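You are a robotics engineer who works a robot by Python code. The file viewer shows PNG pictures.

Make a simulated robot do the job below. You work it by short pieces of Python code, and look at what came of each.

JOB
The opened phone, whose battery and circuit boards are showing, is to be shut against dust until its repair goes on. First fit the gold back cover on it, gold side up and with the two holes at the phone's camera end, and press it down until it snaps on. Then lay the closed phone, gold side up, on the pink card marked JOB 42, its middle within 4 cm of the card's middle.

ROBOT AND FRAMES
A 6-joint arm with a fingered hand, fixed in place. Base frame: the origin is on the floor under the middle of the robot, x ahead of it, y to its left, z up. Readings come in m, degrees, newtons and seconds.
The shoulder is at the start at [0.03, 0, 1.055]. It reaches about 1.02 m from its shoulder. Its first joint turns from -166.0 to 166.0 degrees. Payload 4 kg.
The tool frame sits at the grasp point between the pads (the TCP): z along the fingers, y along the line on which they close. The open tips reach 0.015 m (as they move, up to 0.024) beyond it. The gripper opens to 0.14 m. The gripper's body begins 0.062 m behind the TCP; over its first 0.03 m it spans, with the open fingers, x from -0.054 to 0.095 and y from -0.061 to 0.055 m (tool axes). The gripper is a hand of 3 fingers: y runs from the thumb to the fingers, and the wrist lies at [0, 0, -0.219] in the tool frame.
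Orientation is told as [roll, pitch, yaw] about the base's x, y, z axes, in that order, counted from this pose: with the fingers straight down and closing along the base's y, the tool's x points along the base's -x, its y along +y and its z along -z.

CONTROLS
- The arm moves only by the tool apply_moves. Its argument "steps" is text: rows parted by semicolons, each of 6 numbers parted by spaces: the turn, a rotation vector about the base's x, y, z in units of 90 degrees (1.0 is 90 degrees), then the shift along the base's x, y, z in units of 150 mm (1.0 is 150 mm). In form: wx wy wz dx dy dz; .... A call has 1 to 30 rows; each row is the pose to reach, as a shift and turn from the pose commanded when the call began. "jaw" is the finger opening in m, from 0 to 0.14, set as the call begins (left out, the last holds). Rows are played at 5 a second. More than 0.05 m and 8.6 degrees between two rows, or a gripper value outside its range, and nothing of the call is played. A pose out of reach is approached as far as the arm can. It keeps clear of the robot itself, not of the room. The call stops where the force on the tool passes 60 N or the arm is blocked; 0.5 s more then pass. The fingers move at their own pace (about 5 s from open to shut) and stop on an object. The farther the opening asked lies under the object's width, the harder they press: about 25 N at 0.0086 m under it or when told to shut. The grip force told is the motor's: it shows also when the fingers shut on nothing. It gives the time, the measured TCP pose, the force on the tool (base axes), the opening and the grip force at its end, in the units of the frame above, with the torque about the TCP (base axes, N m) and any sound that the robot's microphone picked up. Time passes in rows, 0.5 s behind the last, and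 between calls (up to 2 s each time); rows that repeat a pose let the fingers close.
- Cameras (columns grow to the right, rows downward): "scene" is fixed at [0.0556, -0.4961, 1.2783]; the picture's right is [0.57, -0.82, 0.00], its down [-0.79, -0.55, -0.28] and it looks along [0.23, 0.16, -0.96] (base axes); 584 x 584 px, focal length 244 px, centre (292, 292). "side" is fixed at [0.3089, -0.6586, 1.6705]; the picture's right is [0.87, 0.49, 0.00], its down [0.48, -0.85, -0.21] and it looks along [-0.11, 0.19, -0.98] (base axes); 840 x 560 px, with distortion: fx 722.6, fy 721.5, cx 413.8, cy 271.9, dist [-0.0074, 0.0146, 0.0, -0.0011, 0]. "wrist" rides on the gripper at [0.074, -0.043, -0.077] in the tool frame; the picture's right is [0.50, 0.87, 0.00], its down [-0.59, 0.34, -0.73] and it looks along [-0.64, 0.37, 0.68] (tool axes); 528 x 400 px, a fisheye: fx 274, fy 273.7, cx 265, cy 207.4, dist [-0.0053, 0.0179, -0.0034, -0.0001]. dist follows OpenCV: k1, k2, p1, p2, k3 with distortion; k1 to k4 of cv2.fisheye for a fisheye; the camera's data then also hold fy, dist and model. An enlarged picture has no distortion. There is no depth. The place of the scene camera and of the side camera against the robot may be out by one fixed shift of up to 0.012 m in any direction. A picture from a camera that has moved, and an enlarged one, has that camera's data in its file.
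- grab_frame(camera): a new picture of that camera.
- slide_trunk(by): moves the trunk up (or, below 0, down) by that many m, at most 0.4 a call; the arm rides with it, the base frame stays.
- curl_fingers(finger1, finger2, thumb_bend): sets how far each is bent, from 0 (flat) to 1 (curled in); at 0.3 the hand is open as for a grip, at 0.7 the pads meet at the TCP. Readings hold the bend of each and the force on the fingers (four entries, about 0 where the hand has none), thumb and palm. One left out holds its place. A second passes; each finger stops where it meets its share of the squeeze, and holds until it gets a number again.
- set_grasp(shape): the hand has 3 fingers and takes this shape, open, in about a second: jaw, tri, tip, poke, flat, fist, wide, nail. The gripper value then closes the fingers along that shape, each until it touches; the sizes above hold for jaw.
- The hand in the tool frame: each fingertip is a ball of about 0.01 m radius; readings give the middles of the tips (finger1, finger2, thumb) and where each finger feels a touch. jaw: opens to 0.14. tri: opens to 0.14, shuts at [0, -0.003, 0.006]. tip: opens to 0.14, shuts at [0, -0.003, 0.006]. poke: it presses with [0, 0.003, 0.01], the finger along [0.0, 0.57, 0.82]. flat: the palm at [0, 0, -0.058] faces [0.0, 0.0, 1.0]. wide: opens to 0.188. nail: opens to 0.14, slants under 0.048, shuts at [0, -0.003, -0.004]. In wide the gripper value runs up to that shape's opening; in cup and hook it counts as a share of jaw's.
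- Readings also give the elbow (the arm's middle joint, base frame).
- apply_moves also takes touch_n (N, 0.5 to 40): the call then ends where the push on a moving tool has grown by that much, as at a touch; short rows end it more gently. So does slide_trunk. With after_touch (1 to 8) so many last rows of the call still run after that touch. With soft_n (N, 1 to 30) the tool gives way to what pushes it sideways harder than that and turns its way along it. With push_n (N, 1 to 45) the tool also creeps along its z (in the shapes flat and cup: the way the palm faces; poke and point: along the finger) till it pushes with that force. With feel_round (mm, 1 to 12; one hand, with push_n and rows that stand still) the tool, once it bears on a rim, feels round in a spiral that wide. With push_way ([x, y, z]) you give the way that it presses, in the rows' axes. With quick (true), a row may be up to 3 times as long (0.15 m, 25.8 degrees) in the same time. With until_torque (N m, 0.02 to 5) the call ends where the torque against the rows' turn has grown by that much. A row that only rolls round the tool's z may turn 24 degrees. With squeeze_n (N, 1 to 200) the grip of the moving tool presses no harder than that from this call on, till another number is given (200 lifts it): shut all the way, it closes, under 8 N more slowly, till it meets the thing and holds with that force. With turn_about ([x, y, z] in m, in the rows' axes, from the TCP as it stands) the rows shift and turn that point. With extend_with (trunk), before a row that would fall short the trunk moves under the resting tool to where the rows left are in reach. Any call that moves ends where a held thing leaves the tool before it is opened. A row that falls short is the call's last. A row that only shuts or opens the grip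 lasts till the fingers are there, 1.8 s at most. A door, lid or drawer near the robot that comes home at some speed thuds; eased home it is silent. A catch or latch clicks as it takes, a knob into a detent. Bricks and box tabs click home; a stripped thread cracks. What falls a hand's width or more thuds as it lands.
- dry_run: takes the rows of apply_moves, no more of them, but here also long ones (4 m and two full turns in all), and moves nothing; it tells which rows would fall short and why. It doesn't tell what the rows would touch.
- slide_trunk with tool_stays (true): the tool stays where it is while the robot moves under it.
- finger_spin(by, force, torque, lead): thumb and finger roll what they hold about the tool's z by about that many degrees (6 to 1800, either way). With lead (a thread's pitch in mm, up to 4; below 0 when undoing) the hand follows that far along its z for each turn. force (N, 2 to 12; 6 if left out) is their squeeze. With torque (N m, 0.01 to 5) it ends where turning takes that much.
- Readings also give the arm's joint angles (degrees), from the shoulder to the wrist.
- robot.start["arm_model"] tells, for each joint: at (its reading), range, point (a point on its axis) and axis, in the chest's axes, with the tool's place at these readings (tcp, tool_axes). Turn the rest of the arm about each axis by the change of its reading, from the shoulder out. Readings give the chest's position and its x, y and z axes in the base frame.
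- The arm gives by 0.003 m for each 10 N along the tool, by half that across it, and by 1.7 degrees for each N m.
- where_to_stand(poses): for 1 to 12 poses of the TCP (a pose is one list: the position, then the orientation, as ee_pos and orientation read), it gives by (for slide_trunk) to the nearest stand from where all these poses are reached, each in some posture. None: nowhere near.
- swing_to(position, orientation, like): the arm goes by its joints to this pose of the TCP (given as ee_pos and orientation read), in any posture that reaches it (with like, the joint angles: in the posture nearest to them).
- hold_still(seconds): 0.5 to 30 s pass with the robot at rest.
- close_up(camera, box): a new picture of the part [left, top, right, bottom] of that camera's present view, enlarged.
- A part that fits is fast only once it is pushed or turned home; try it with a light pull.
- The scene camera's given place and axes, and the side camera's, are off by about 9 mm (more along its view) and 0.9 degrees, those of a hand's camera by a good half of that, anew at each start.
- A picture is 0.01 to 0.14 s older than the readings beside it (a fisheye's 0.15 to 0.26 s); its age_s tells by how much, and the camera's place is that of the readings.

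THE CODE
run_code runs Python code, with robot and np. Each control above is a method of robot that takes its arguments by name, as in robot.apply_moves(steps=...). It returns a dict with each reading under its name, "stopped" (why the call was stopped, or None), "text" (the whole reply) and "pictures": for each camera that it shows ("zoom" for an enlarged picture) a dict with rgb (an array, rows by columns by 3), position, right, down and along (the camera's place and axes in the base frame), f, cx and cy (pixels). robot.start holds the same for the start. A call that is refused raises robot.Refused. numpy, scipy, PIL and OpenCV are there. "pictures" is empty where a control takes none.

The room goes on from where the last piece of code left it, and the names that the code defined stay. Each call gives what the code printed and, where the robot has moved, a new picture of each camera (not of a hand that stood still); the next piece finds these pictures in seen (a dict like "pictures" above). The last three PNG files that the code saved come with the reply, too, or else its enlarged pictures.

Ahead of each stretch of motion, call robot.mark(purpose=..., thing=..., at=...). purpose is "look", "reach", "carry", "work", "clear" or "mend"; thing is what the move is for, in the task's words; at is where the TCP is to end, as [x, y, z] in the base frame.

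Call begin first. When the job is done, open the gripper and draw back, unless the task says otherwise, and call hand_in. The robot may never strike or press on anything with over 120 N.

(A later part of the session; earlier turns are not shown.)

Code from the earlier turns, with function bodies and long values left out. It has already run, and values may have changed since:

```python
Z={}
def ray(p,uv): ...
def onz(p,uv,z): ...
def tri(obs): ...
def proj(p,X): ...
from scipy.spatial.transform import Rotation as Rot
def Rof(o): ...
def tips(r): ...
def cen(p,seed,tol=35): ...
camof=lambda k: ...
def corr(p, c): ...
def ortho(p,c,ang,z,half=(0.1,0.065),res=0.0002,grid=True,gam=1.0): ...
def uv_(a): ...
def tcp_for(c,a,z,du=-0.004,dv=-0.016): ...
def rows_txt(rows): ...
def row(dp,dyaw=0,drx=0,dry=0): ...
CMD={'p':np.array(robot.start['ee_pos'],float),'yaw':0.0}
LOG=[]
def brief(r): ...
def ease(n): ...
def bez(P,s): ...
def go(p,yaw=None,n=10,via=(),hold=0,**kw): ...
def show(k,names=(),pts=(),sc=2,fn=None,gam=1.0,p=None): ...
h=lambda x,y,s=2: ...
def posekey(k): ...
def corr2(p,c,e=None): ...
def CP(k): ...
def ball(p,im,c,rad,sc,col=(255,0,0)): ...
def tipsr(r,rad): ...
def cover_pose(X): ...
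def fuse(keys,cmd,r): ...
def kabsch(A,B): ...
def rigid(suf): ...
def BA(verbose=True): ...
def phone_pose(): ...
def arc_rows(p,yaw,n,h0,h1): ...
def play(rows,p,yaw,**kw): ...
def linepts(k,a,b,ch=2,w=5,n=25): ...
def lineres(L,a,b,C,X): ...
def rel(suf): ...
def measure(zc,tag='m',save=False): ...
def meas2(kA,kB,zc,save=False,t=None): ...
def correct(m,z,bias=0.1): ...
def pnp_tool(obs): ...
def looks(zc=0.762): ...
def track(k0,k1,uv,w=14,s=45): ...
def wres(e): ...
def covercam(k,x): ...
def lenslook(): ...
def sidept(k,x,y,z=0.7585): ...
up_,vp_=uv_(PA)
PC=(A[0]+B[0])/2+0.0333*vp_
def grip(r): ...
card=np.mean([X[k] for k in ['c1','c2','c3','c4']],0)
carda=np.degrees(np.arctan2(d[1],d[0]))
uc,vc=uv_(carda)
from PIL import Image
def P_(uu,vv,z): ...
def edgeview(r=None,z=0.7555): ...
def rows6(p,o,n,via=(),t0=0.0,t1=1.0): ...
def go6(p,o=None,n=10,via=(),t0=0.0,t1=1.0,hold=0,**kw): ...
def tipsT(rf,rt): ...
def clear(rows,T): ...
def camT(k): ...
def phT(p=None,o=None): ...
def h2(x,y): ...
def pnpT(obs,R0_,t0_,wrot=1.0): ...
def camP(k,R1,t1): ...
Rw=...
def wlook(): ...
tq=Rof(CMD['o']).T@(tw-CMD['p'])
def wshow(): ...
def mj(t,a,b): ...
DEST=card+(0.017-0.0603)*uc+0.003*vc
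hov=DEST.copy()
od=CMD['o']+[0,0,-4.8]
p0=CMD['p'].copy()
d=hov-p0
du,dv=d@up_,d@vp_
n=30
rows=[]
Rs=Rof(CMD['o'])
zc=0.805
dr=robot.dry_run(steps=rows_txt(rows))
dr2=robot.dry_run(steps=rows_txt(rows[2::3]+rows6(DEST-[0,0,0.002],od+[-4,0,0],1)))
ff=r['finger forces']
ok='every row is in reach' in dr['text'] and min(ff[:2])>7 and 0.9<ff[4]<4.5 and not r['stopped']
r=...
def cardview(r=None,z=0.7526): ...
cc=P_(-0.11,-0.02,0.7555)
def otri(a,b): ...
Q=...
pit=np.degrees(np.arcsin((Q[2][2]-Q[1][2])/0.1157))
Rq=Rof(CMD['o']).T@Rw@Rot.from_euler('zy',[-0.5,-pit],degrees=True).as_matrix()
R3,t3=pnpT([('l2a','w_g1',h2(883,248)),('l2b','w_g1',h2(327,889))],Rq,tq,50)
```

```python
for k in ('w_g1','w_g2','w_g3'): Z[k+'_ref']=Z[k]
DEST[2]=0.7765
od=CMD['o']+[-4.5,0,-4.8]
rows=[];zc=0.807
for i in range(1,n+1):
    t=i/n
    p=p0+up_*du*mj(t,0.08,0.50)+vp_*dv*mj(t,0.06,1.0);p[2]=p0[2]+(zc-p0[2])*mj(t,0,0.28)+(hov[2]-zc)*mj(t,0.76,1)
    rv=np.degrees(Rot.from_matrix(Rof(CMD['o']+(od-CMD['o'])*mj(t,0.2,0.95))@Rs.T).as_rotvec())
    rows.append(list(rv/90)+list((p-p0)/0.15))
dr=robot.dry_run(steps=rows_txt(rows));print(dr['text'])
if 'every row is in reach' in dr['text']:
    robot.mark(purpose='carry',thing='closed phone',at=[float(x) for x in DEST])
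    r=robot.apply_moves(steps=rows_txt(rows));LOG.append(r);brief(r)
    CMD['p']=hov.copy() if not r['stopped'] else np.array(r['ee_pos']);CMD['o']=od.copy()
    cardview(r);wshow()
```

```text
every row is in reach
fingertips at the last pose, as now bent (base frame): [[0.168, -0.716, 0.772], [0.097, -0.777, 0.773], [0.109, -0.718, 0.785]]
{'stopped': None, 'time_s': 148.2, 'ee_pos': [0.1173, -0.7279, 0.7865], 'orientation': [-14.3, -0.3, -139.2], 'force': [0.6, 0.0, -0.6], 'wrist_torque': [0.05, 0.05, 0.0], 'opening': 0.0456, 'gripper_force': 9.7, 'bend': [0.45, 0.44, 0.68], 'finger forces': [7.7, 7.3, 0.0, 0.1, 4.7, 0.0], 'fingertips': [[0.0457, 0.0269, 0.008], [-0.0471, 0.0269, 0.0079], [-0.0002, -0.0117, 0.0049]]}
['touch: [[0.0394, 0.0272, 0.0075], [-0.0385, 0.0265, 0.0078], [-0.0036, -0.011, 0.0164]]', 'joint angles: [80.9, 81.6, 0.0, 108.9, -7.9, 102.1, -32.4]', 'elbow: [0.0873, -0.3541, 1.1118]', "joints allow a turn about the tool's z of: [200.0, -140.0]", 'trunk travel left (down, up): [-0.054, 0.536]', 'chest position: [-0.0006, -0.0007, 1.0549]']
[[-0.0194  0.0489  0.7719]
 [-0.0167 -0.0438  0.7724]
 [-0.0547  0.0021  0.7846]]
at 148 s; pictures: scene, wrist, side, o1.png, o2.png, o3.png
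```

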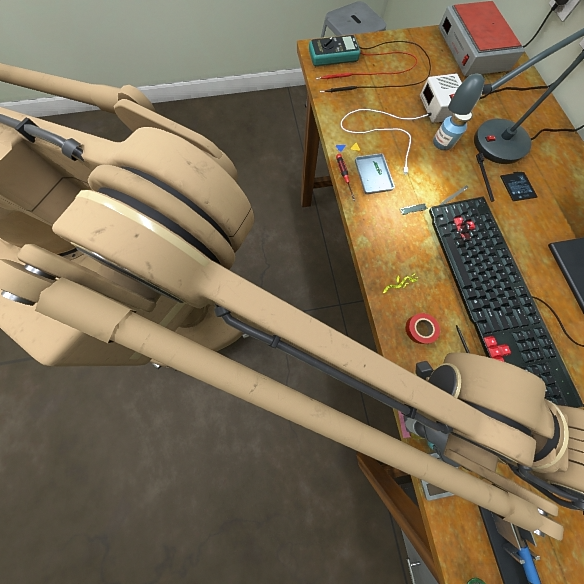

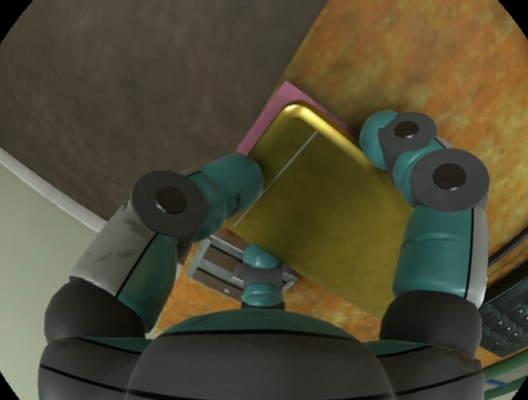

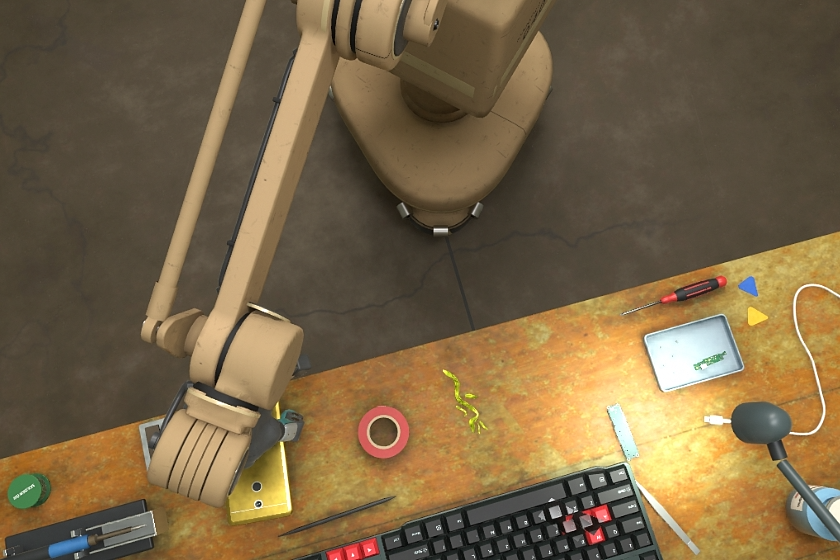

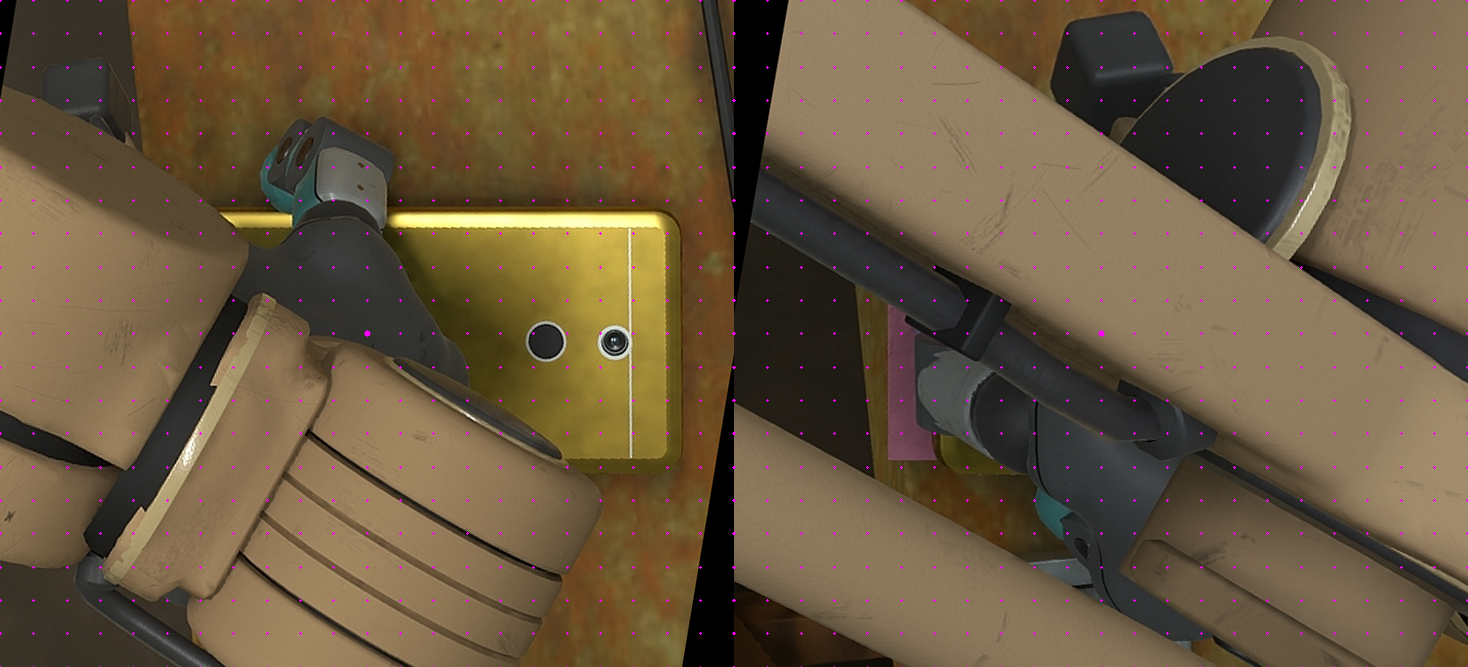

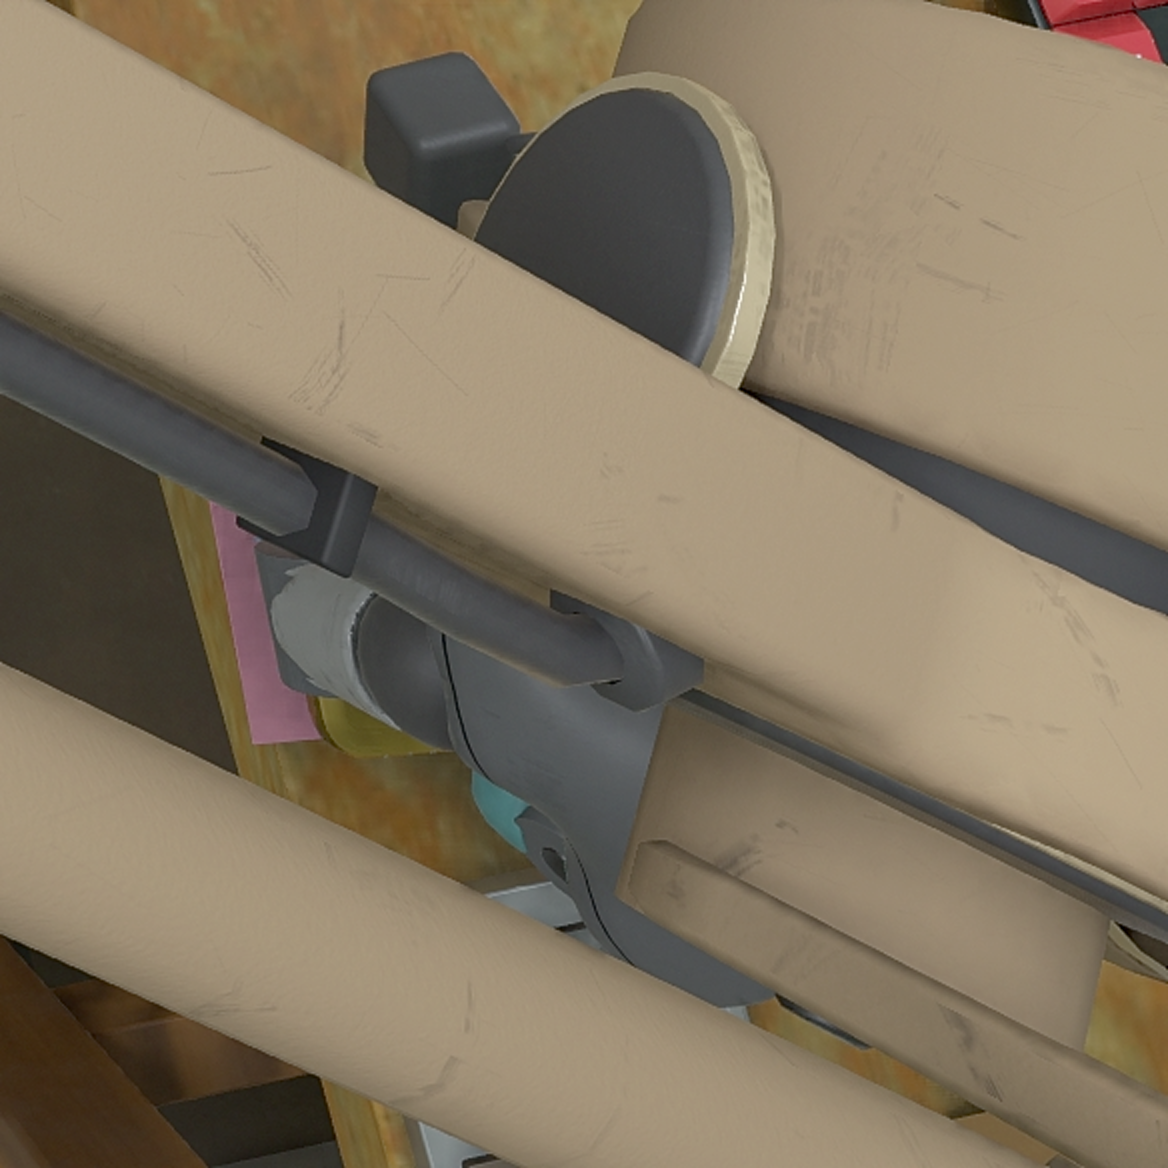

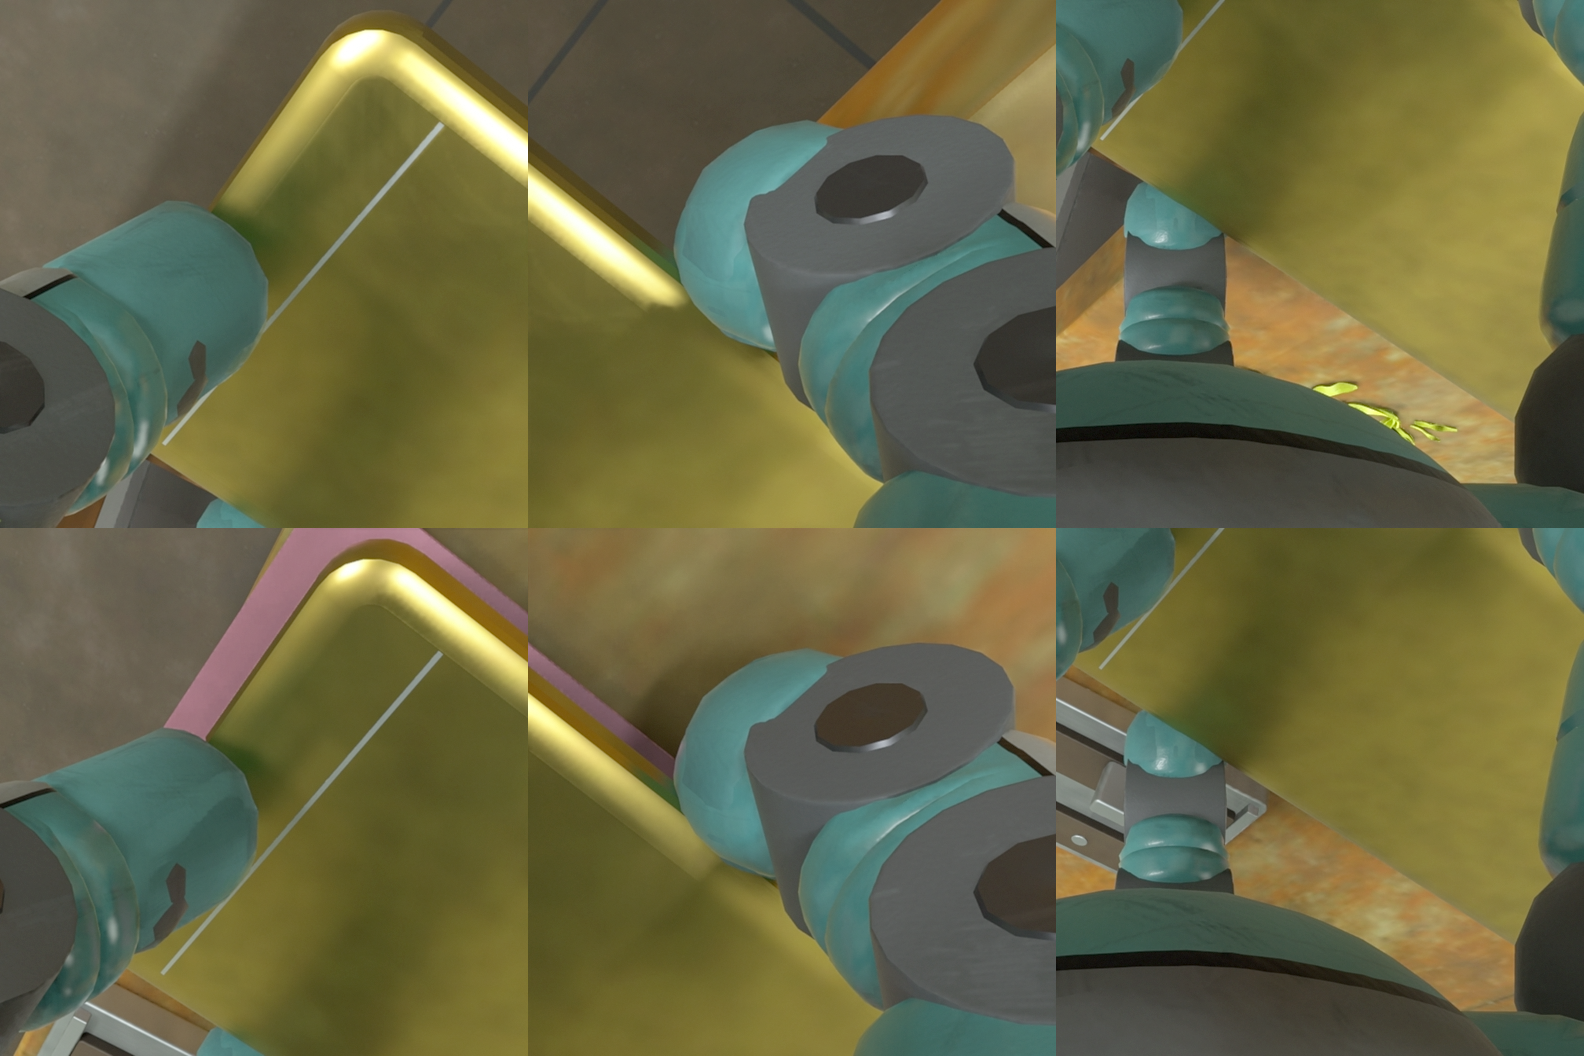

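```python
pt=CMD['p']-[0,0,0.0135]
print(robot.dry_run(steps=rows_txt(rows6(pt,CMD['o'],3)))['text'])
oc=CMD['o'].copy()
r=go6(pt,n=9,touch_n=2.0);CMD['o']=oc
cardview(r);wshow()
```

```text
every row is in reach
fingertips at the last pose, as now bent (base frame): [[0.168, -0.716, 0.759], [0.097, -0.777, 0.759], [0.109, -0.718, 0.772]]
{'stopped': "stopped in row 7: the force on the tool changed by as much as was asked; the commanded pose now lies on the row's line, as far along as the tool got", 'time_s': 150.2, 'ee_pos': [0.1166, -0.7278, 0.7783], 'orientation': [-14.3, -0.2, -139.2], 'force': [-0.6, -0.1, -0.1], 'wrist_torque': [0.09, 0.03, -0.04], 'opening': 0.0456, 'gripper_force': 10.2, 'bend': [0.45, 0.44, 0.68], 'finger forces': [8.3, 7.5, 0.1, 0.0, 4.7, 0.0], 'fingertips': [[0.0457, 0.0269, 0.008], [-0.0471, 0.0269, 0.0079], [-0.0002, -0.0117, 0.0049]]}
['touch: [[0.0398, 0.0268, 0.0093], [-0.0388, 0.0273, 0.0085], [-0.0045, -0.0108, 0.0157]]', 'joint angles: [80.9, 82.7, 0.0, 109.2, -7.8, 102.1, -32.4]', 'elbow: [0.0881, -0.3582, 1.0998]', "joints allow a turn about the tool's z of: [200.0, -140.0]", 'trunk travel left (down, up): [-0.054, 0.536]', 'chest position: [-0.0006, -0.0007, 1.0549]', "stopped in row 7: the force on the tool changed by as much as was asked; the commanded pose now lies on the row's line, as far along as the tool got"]
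[[-0.0199  0.0485  0.7637]
 [-0.0172 -0.0443  0.7642]
 [-0.0552  0.0016  0.7764]]
at 150 s; pictures: scene, wrist, side, o1.png, o2.png, o3.png
```

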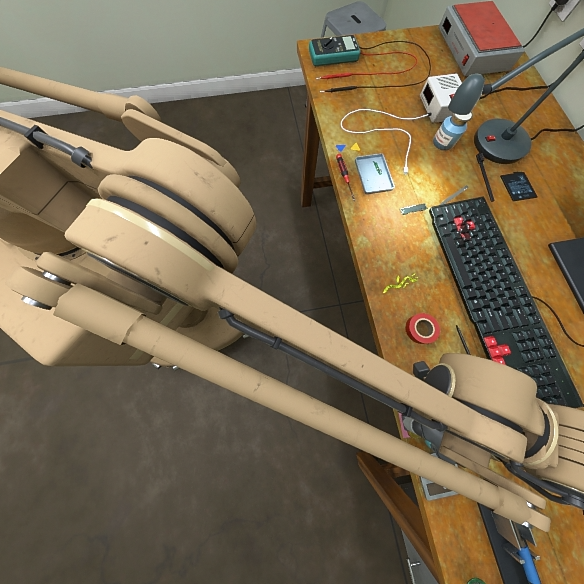

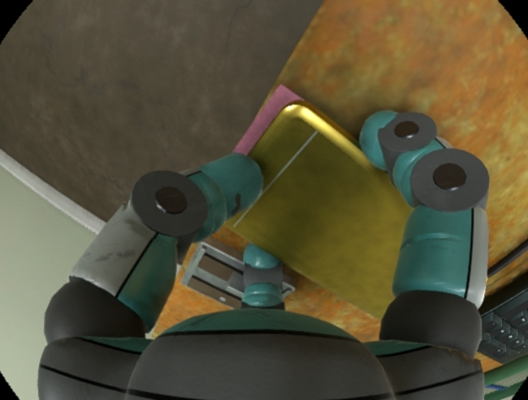

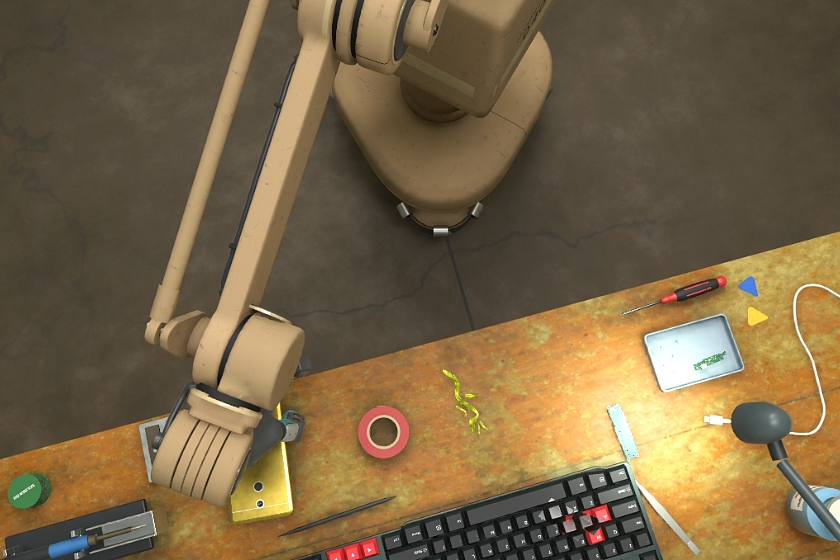

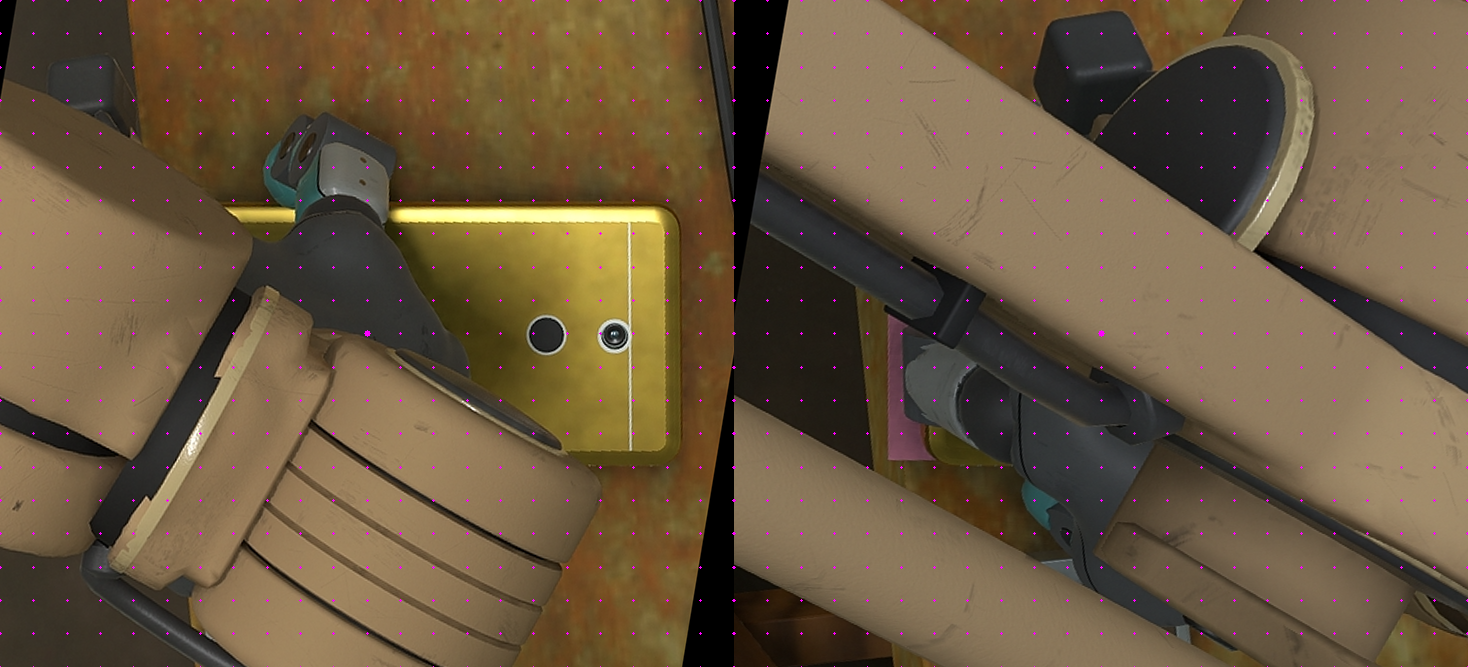

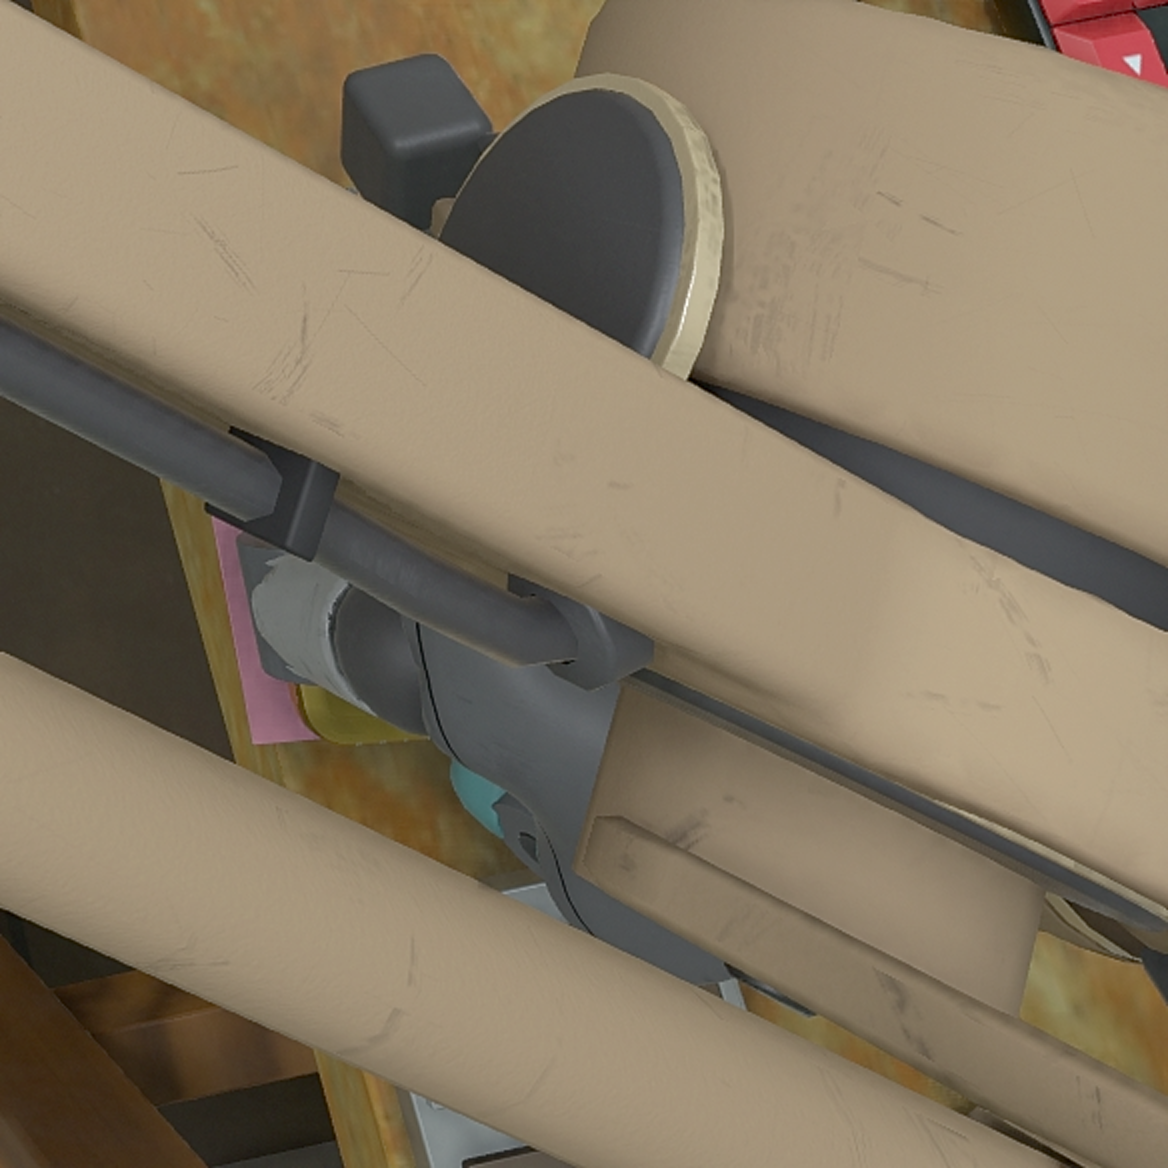

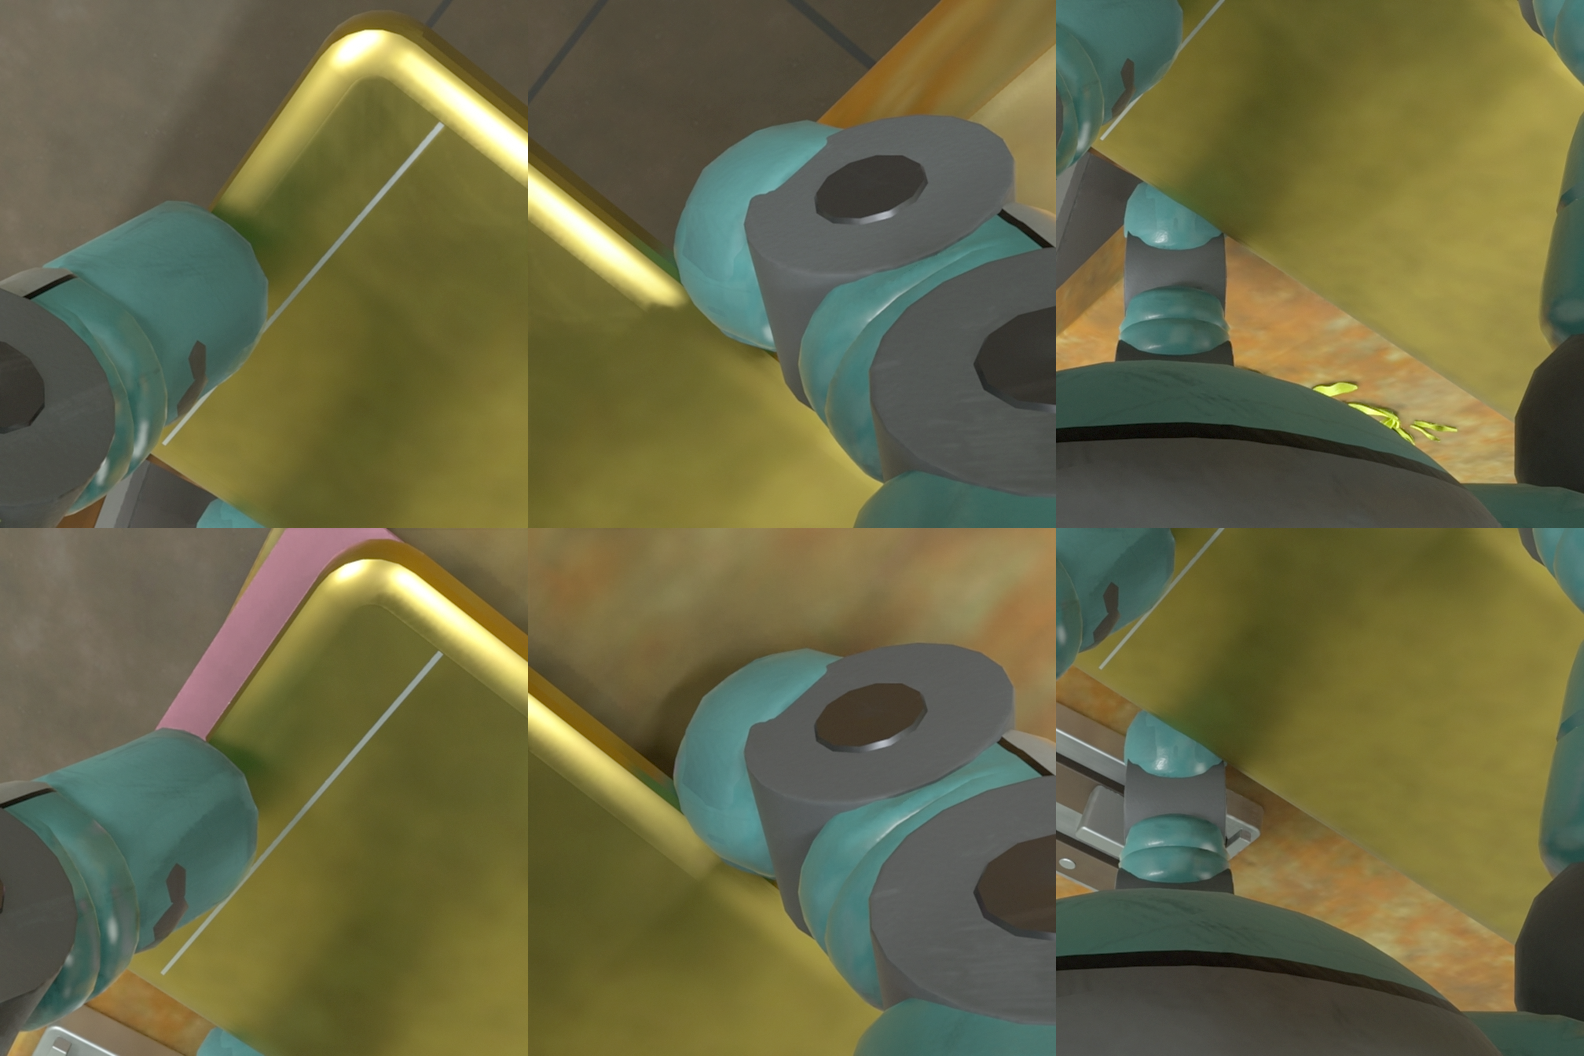

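```python
r=robot.curl_fingers(thumb_bend=0.652);LOG.append(r);brief(r)
r=robot.curl_fingers(finger1=0.50,finger2=0.50,thumb_bend=0.61);LOG.append(r);brief(r)
r=go6(CMD['p']-[0,0,0.003],n=4,touch_n=1.5);CMD['o']=oc
cardview(r);wshow()
```

```text
{'stopped': None, 'time_s': 151.2, 'ee_pos': [0.1167, -0.7279, 0.7784], 'orientation': [-14.2, -0.2, -139.2], 'force': [-1.4, 0.6, -1.3], 'wrist_torque': [0.05, 0.0, 0.01], 'opening': 0.053, 'gripper_force': 8.0, 'bend': [0.45, 0.45, 0.62], 'finger forces': [8.4, 8.3, 0.0, 0.1, 0.0, 0.1], 'fingertips': [[0.0457, 0.0269, 0.008], [-0.0471, 0.0269, 0.0079], [0.0002, -0.0225, 0.0041]]}
['mean force: [0.28, -0.06, -1.4]', 'touch: [[0.0399, 0.0263, 0.0077], [-0.0385, 0.0271, 0.0086], -]', 'joint angles: [80.9, 82.6, 0.0, 109.3, -7.8, 102.0, -32.4]', 'elbow: [0.0845, -0.3562, 1.1027]', 'trunk travel left (down, up): [-0.054, 0.536]', 'chest position: [-0.0006, -0.0007, 1.0549]']
{'stopped': None, 'time_s': 152.0, 'ee_pos': [0.1166, -0.7278, 0.7784], 'orientation': [-14.2, -0.2, -139.2], 'force': [0.0, -0.3, -1.8], 'wrist_torque': [0.0, -0.01, 0.01], 'opening': 0.0553, 'gripper_force': 5.9, 'bend': [0.45, 0.45, 0.61], 'finger forces': [6.4, 6.4, 0.0, 0.0, 0.0, 0.1], 'fingertips': [[0.0455, 0.027, 0.0072], [-0.0467, 0.0268, 0.0065], [0.0003, -0.026, 0.0061]]}
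['mean force: [0.03, 0.34, -0.98]', 'touch: [[0.0382, 0.0267, 0.0075], [-0.0391, 0.0267, 0.0076], -]', 'joint angles: [80.9, 82.6, 0.0, 109.3, -7.8, 102.0, -32.4]', 'elbow: [0.0845, -0.3562, 1.1027]', 'trunk travel left (down, up): [-0.054, 0.536]', 'chest position: [-0.0006, -0.0007, 1.0549]']
{'stopped': "stopped in row 4: the force on the tool changed by as much as was asked; the commanded pose now lies on the row's line, as far along as the tool got", 'time_s': 153.3, 'ee_pos': [0.1167, -0.7274, 0.778], 'orientation': [-14.2, -0.2, -139.2], 'force': [0.6, -0.7, 0.0], 'wrist_torque': [0.05, 0.01, 0.0], 'opening': 0.0555, 'gripper_force': 6.5, 'bend': [0.45, 0.45, 0.61], 'finger forces': [6.4, 6.4, 0.0, 0.0, 0.0, 0.0], 'fingertips': [[0.0455, 0.027, 0.0072], [-0.0467, 0.0268, 0.0065], [0.0003, -0.026, 0.0061]]}
['touch: [[0.0381, 0.0274, 0.0067], [-0.0389, 0.027, 0.0071], -]', 'joint angles: [80.9, 82.6, 0.0, 109.6, -7.8, 102.0, -32.4]', 'elbow: [0.0845, -0.3562, 1.1027]', "joints allow a turn about the tool's z of: [200.0, -140.0]", 'trunk travel left (down, up): [-0.054, 0.536]', 'chest position: [-0.0006, -0.0007, 1.0549]', "stopped in row 4: the force on the tool changed by as much as was asked; the commanded pose now lies on the row's line, as far along as the tool got"]
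[[-0.0198  0.0486  0.7642]
 [-0.0172 -0.0435  0.7653]
 [-0.0696  0.002   0.7785]]
at 153 s; pictures: scene, wrist, side, o1.png, o2.png, o3.png
```

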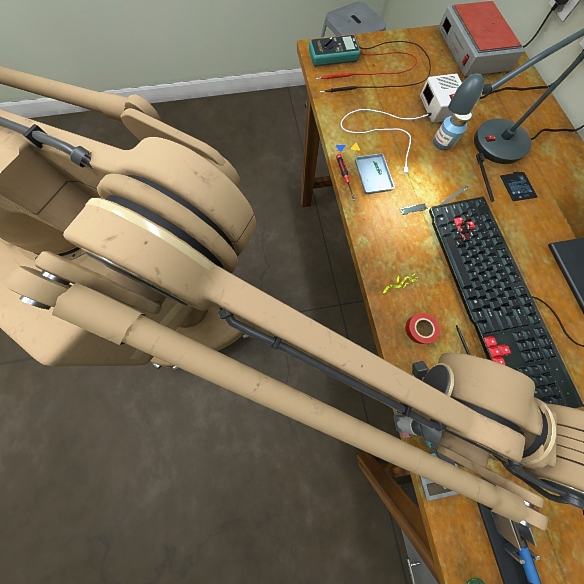

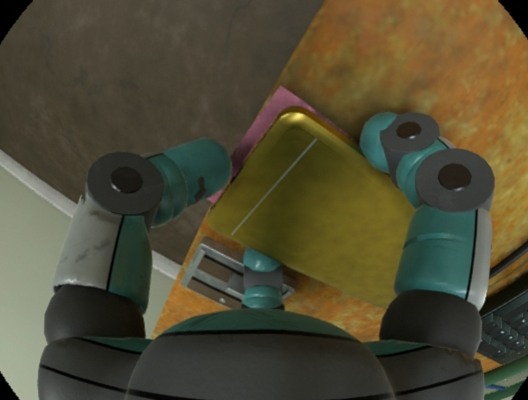

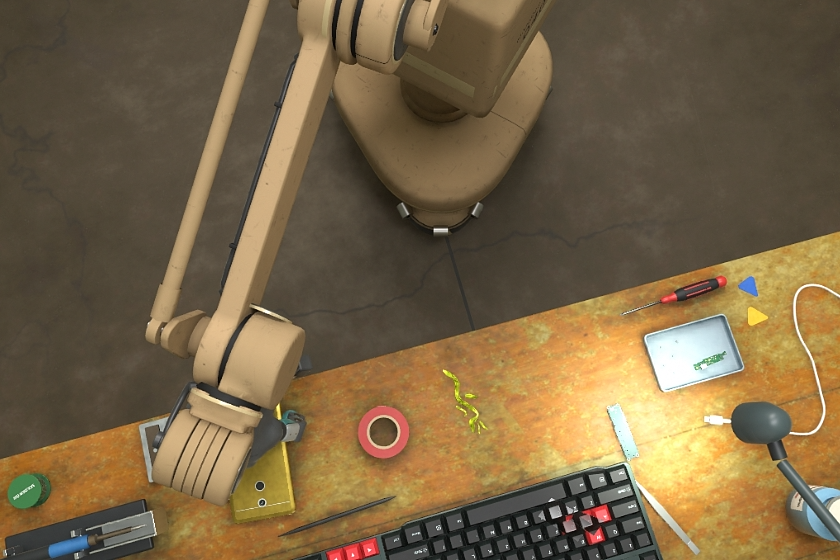

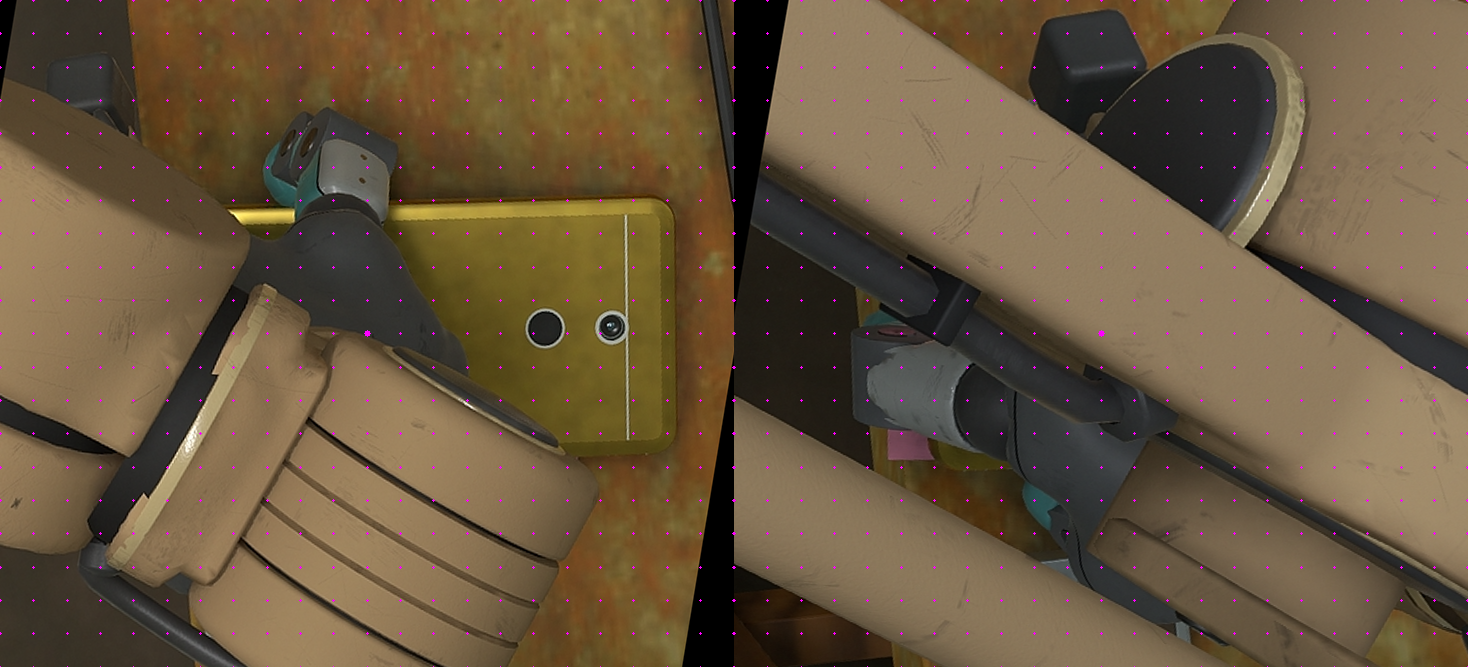

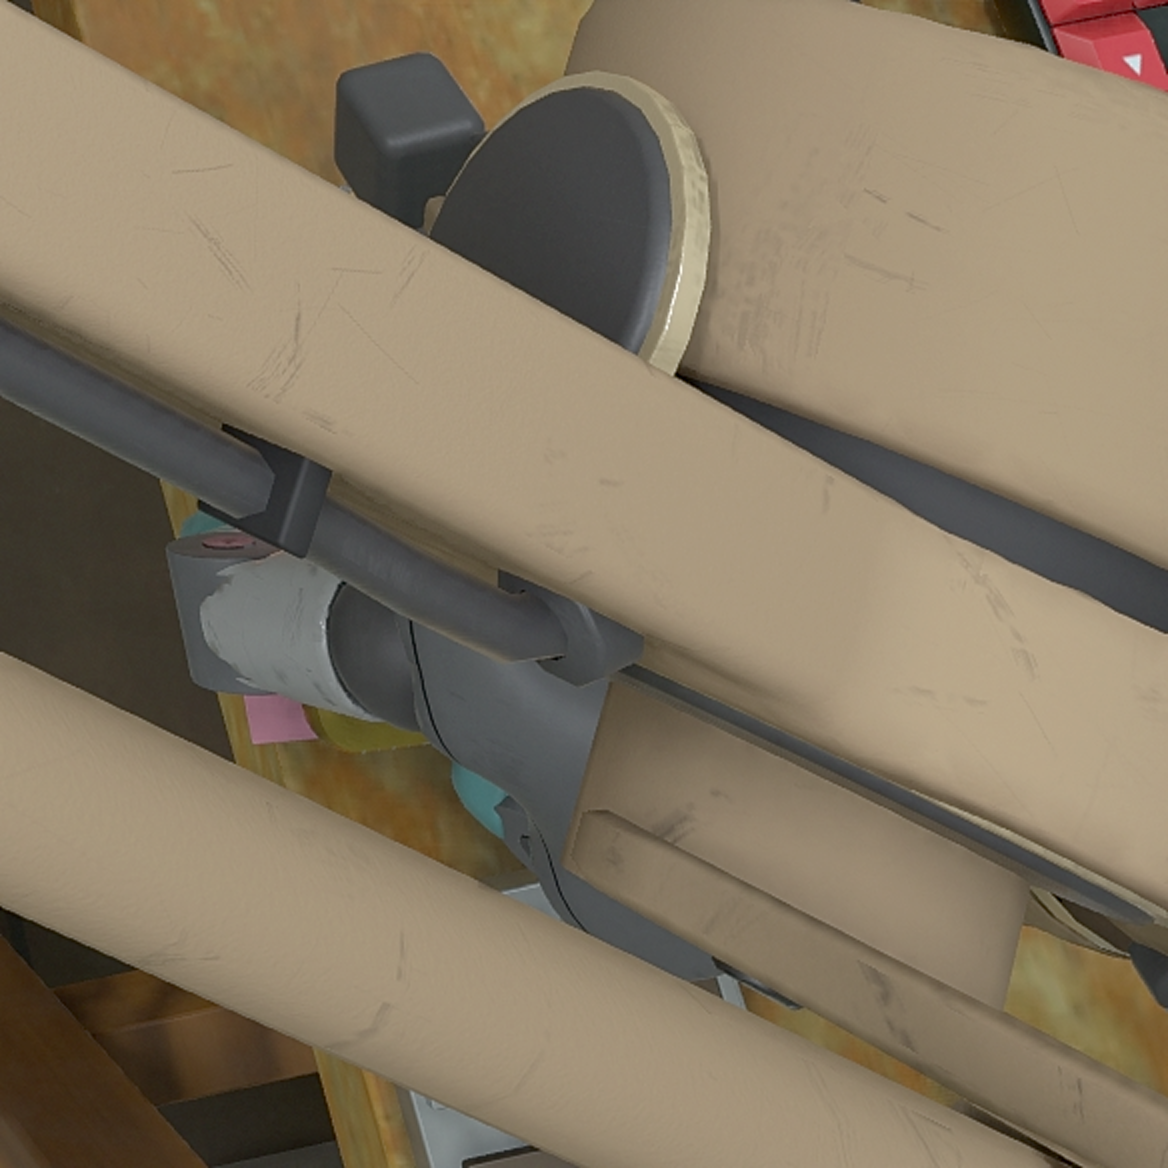

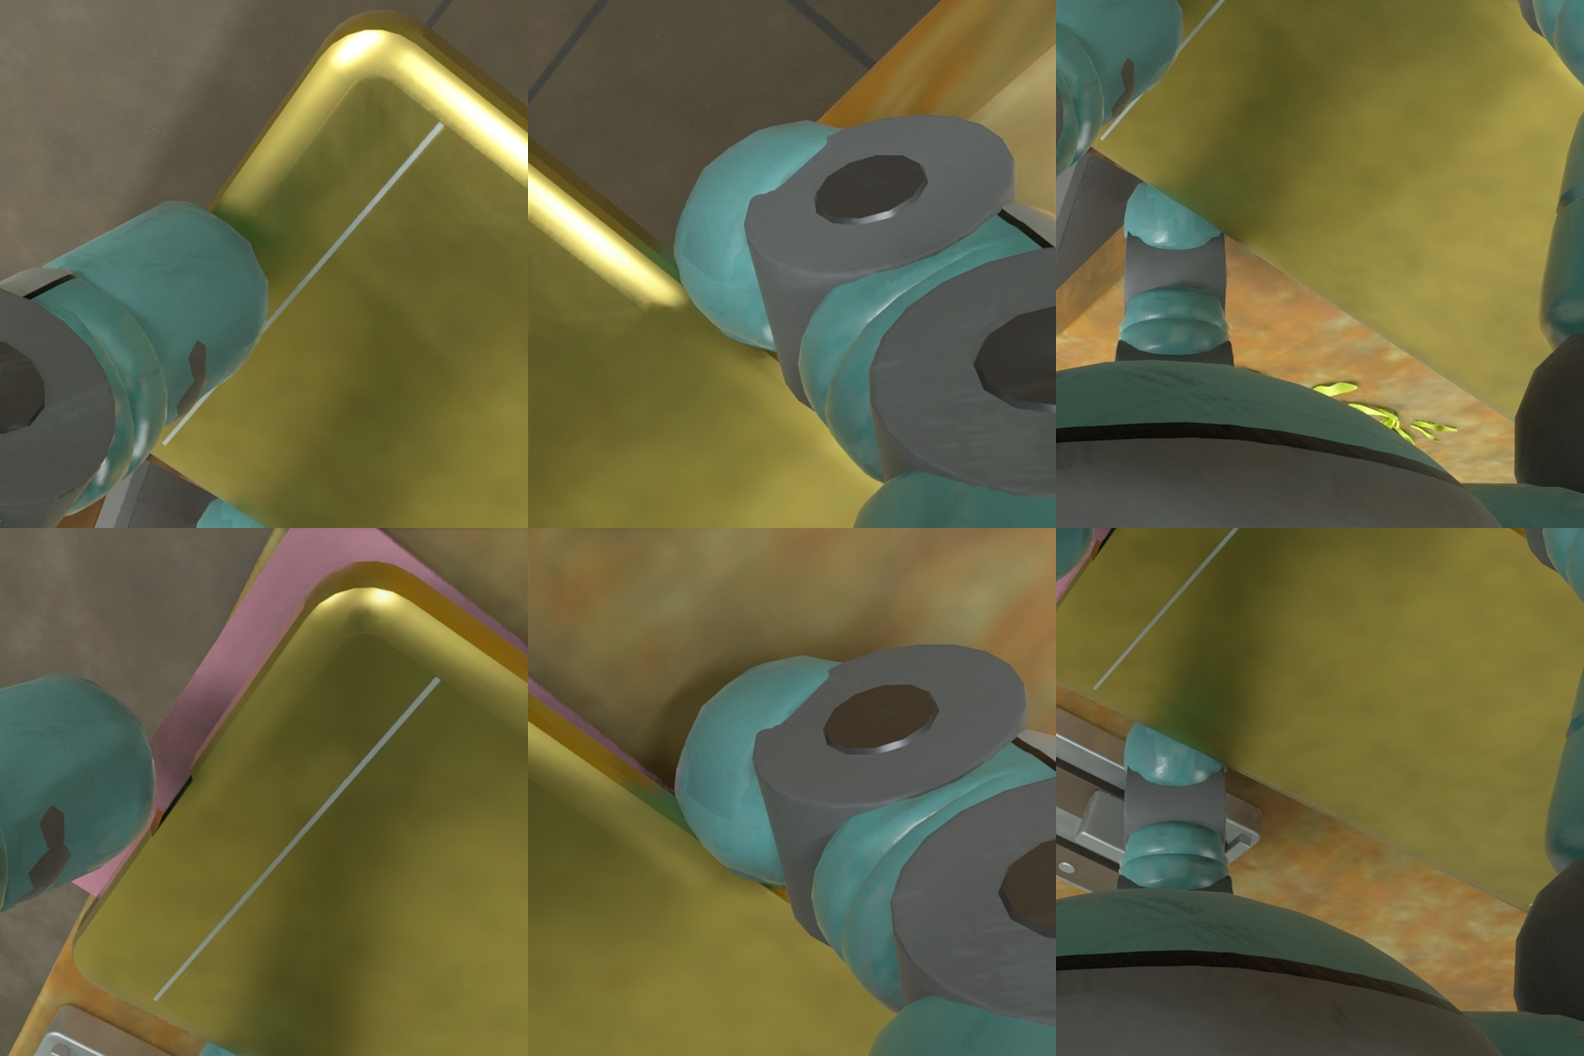

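```python
r=go6(CMD['p']-[0,0,0.0018],n=3)
r=robot.curl_fingers(finger1=0.452,finger2=0.452);LOG.append(r);brief(r)
cardview(r);wshow()
```

```text
{'stopped': None, 'time_s': 154.1, 'ee_pos': [0.1166, -0.7275, 0.7778], 'orientation': [-14.2, -0.3, -139.2], 'force': [1.5, 0.0, 1.3], 'wrist_torque': [0.0, 0.01, 0.03], 'opening': 0.0555, 'gripper_force': 7.5, 'bend': [0.45, 0.45, 0.61], 'finger forces': [7.2, 7.6, 0.0, 0.0, 0.0, 0.0], 'fingertips': [[0.0455, 0.027, 0.0072], [-0.0467, 0.0268, 0.0065], [0.0003, -0.026, 0.0061]]}
['touch: [[0.0384, 0.0272, 0.0089], [-0.0399, 0.0283, 0.0089], -]', 'joint angles: [80.9, 82.7, 0.0, 109.5, -7.8, 101.9, -32.4]', 'elbow: [0.0892, -0.3578, 1.0998]', "joints allow a turn about the tool's z of: [200.0, -140.0]", 'trunk travel left (down, up): [-0.054, 0.536]', 'chest position: [-0.0006, -0.0005, 1.0549]']
{'stopped': None, 'time_s': 155.3, 'ee_pos': [0.117, -0.727, 0.7775], 'orientation': [-14.6, -0.3, -139.4], 'force': [0.2, -1.0, 3.6], 'wrist_torque': [-0.25, 0.1, -0.02], 'opening': 0.0566, 'gripper_force': 2.2, 'bend': [0.45, 0.44, 0.61], 'finger forces': [0.3, 4.2, 0.1, 0.0, 0.0, 0.0], 'fingertips': [[0.0474, 0.0267, 0.006], [-0.0467, 0.0268, 0.0065], [0.0003, -0.026, 0.0061]]}
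['mean force: [-0.11, -0.04, 0.5]', 'touch: [[0.0373, 0.0281, 0.0087], [-0.043, 0.0315, 0.0153], -]', 'joint angles: [80.8, 82.9, 0.0, 109.4, -8.0, 102.2, -32.3]', 'elbow: [0.0879, -0.3572, 1.1009]', 'trunk travel left (down, up): [-0.054, 0.536]', 'chest position: [-0.0007, -0.0004, 1.055]']
[[-0.0199  0.0509  0.7647]
 [-0.0176 -0.0432  0.7647]
 [-0.0697  0.0026  0.7781]]
at 155 s; pictures: scene, wrist, side, o1.png, o2.png, o3.png
```

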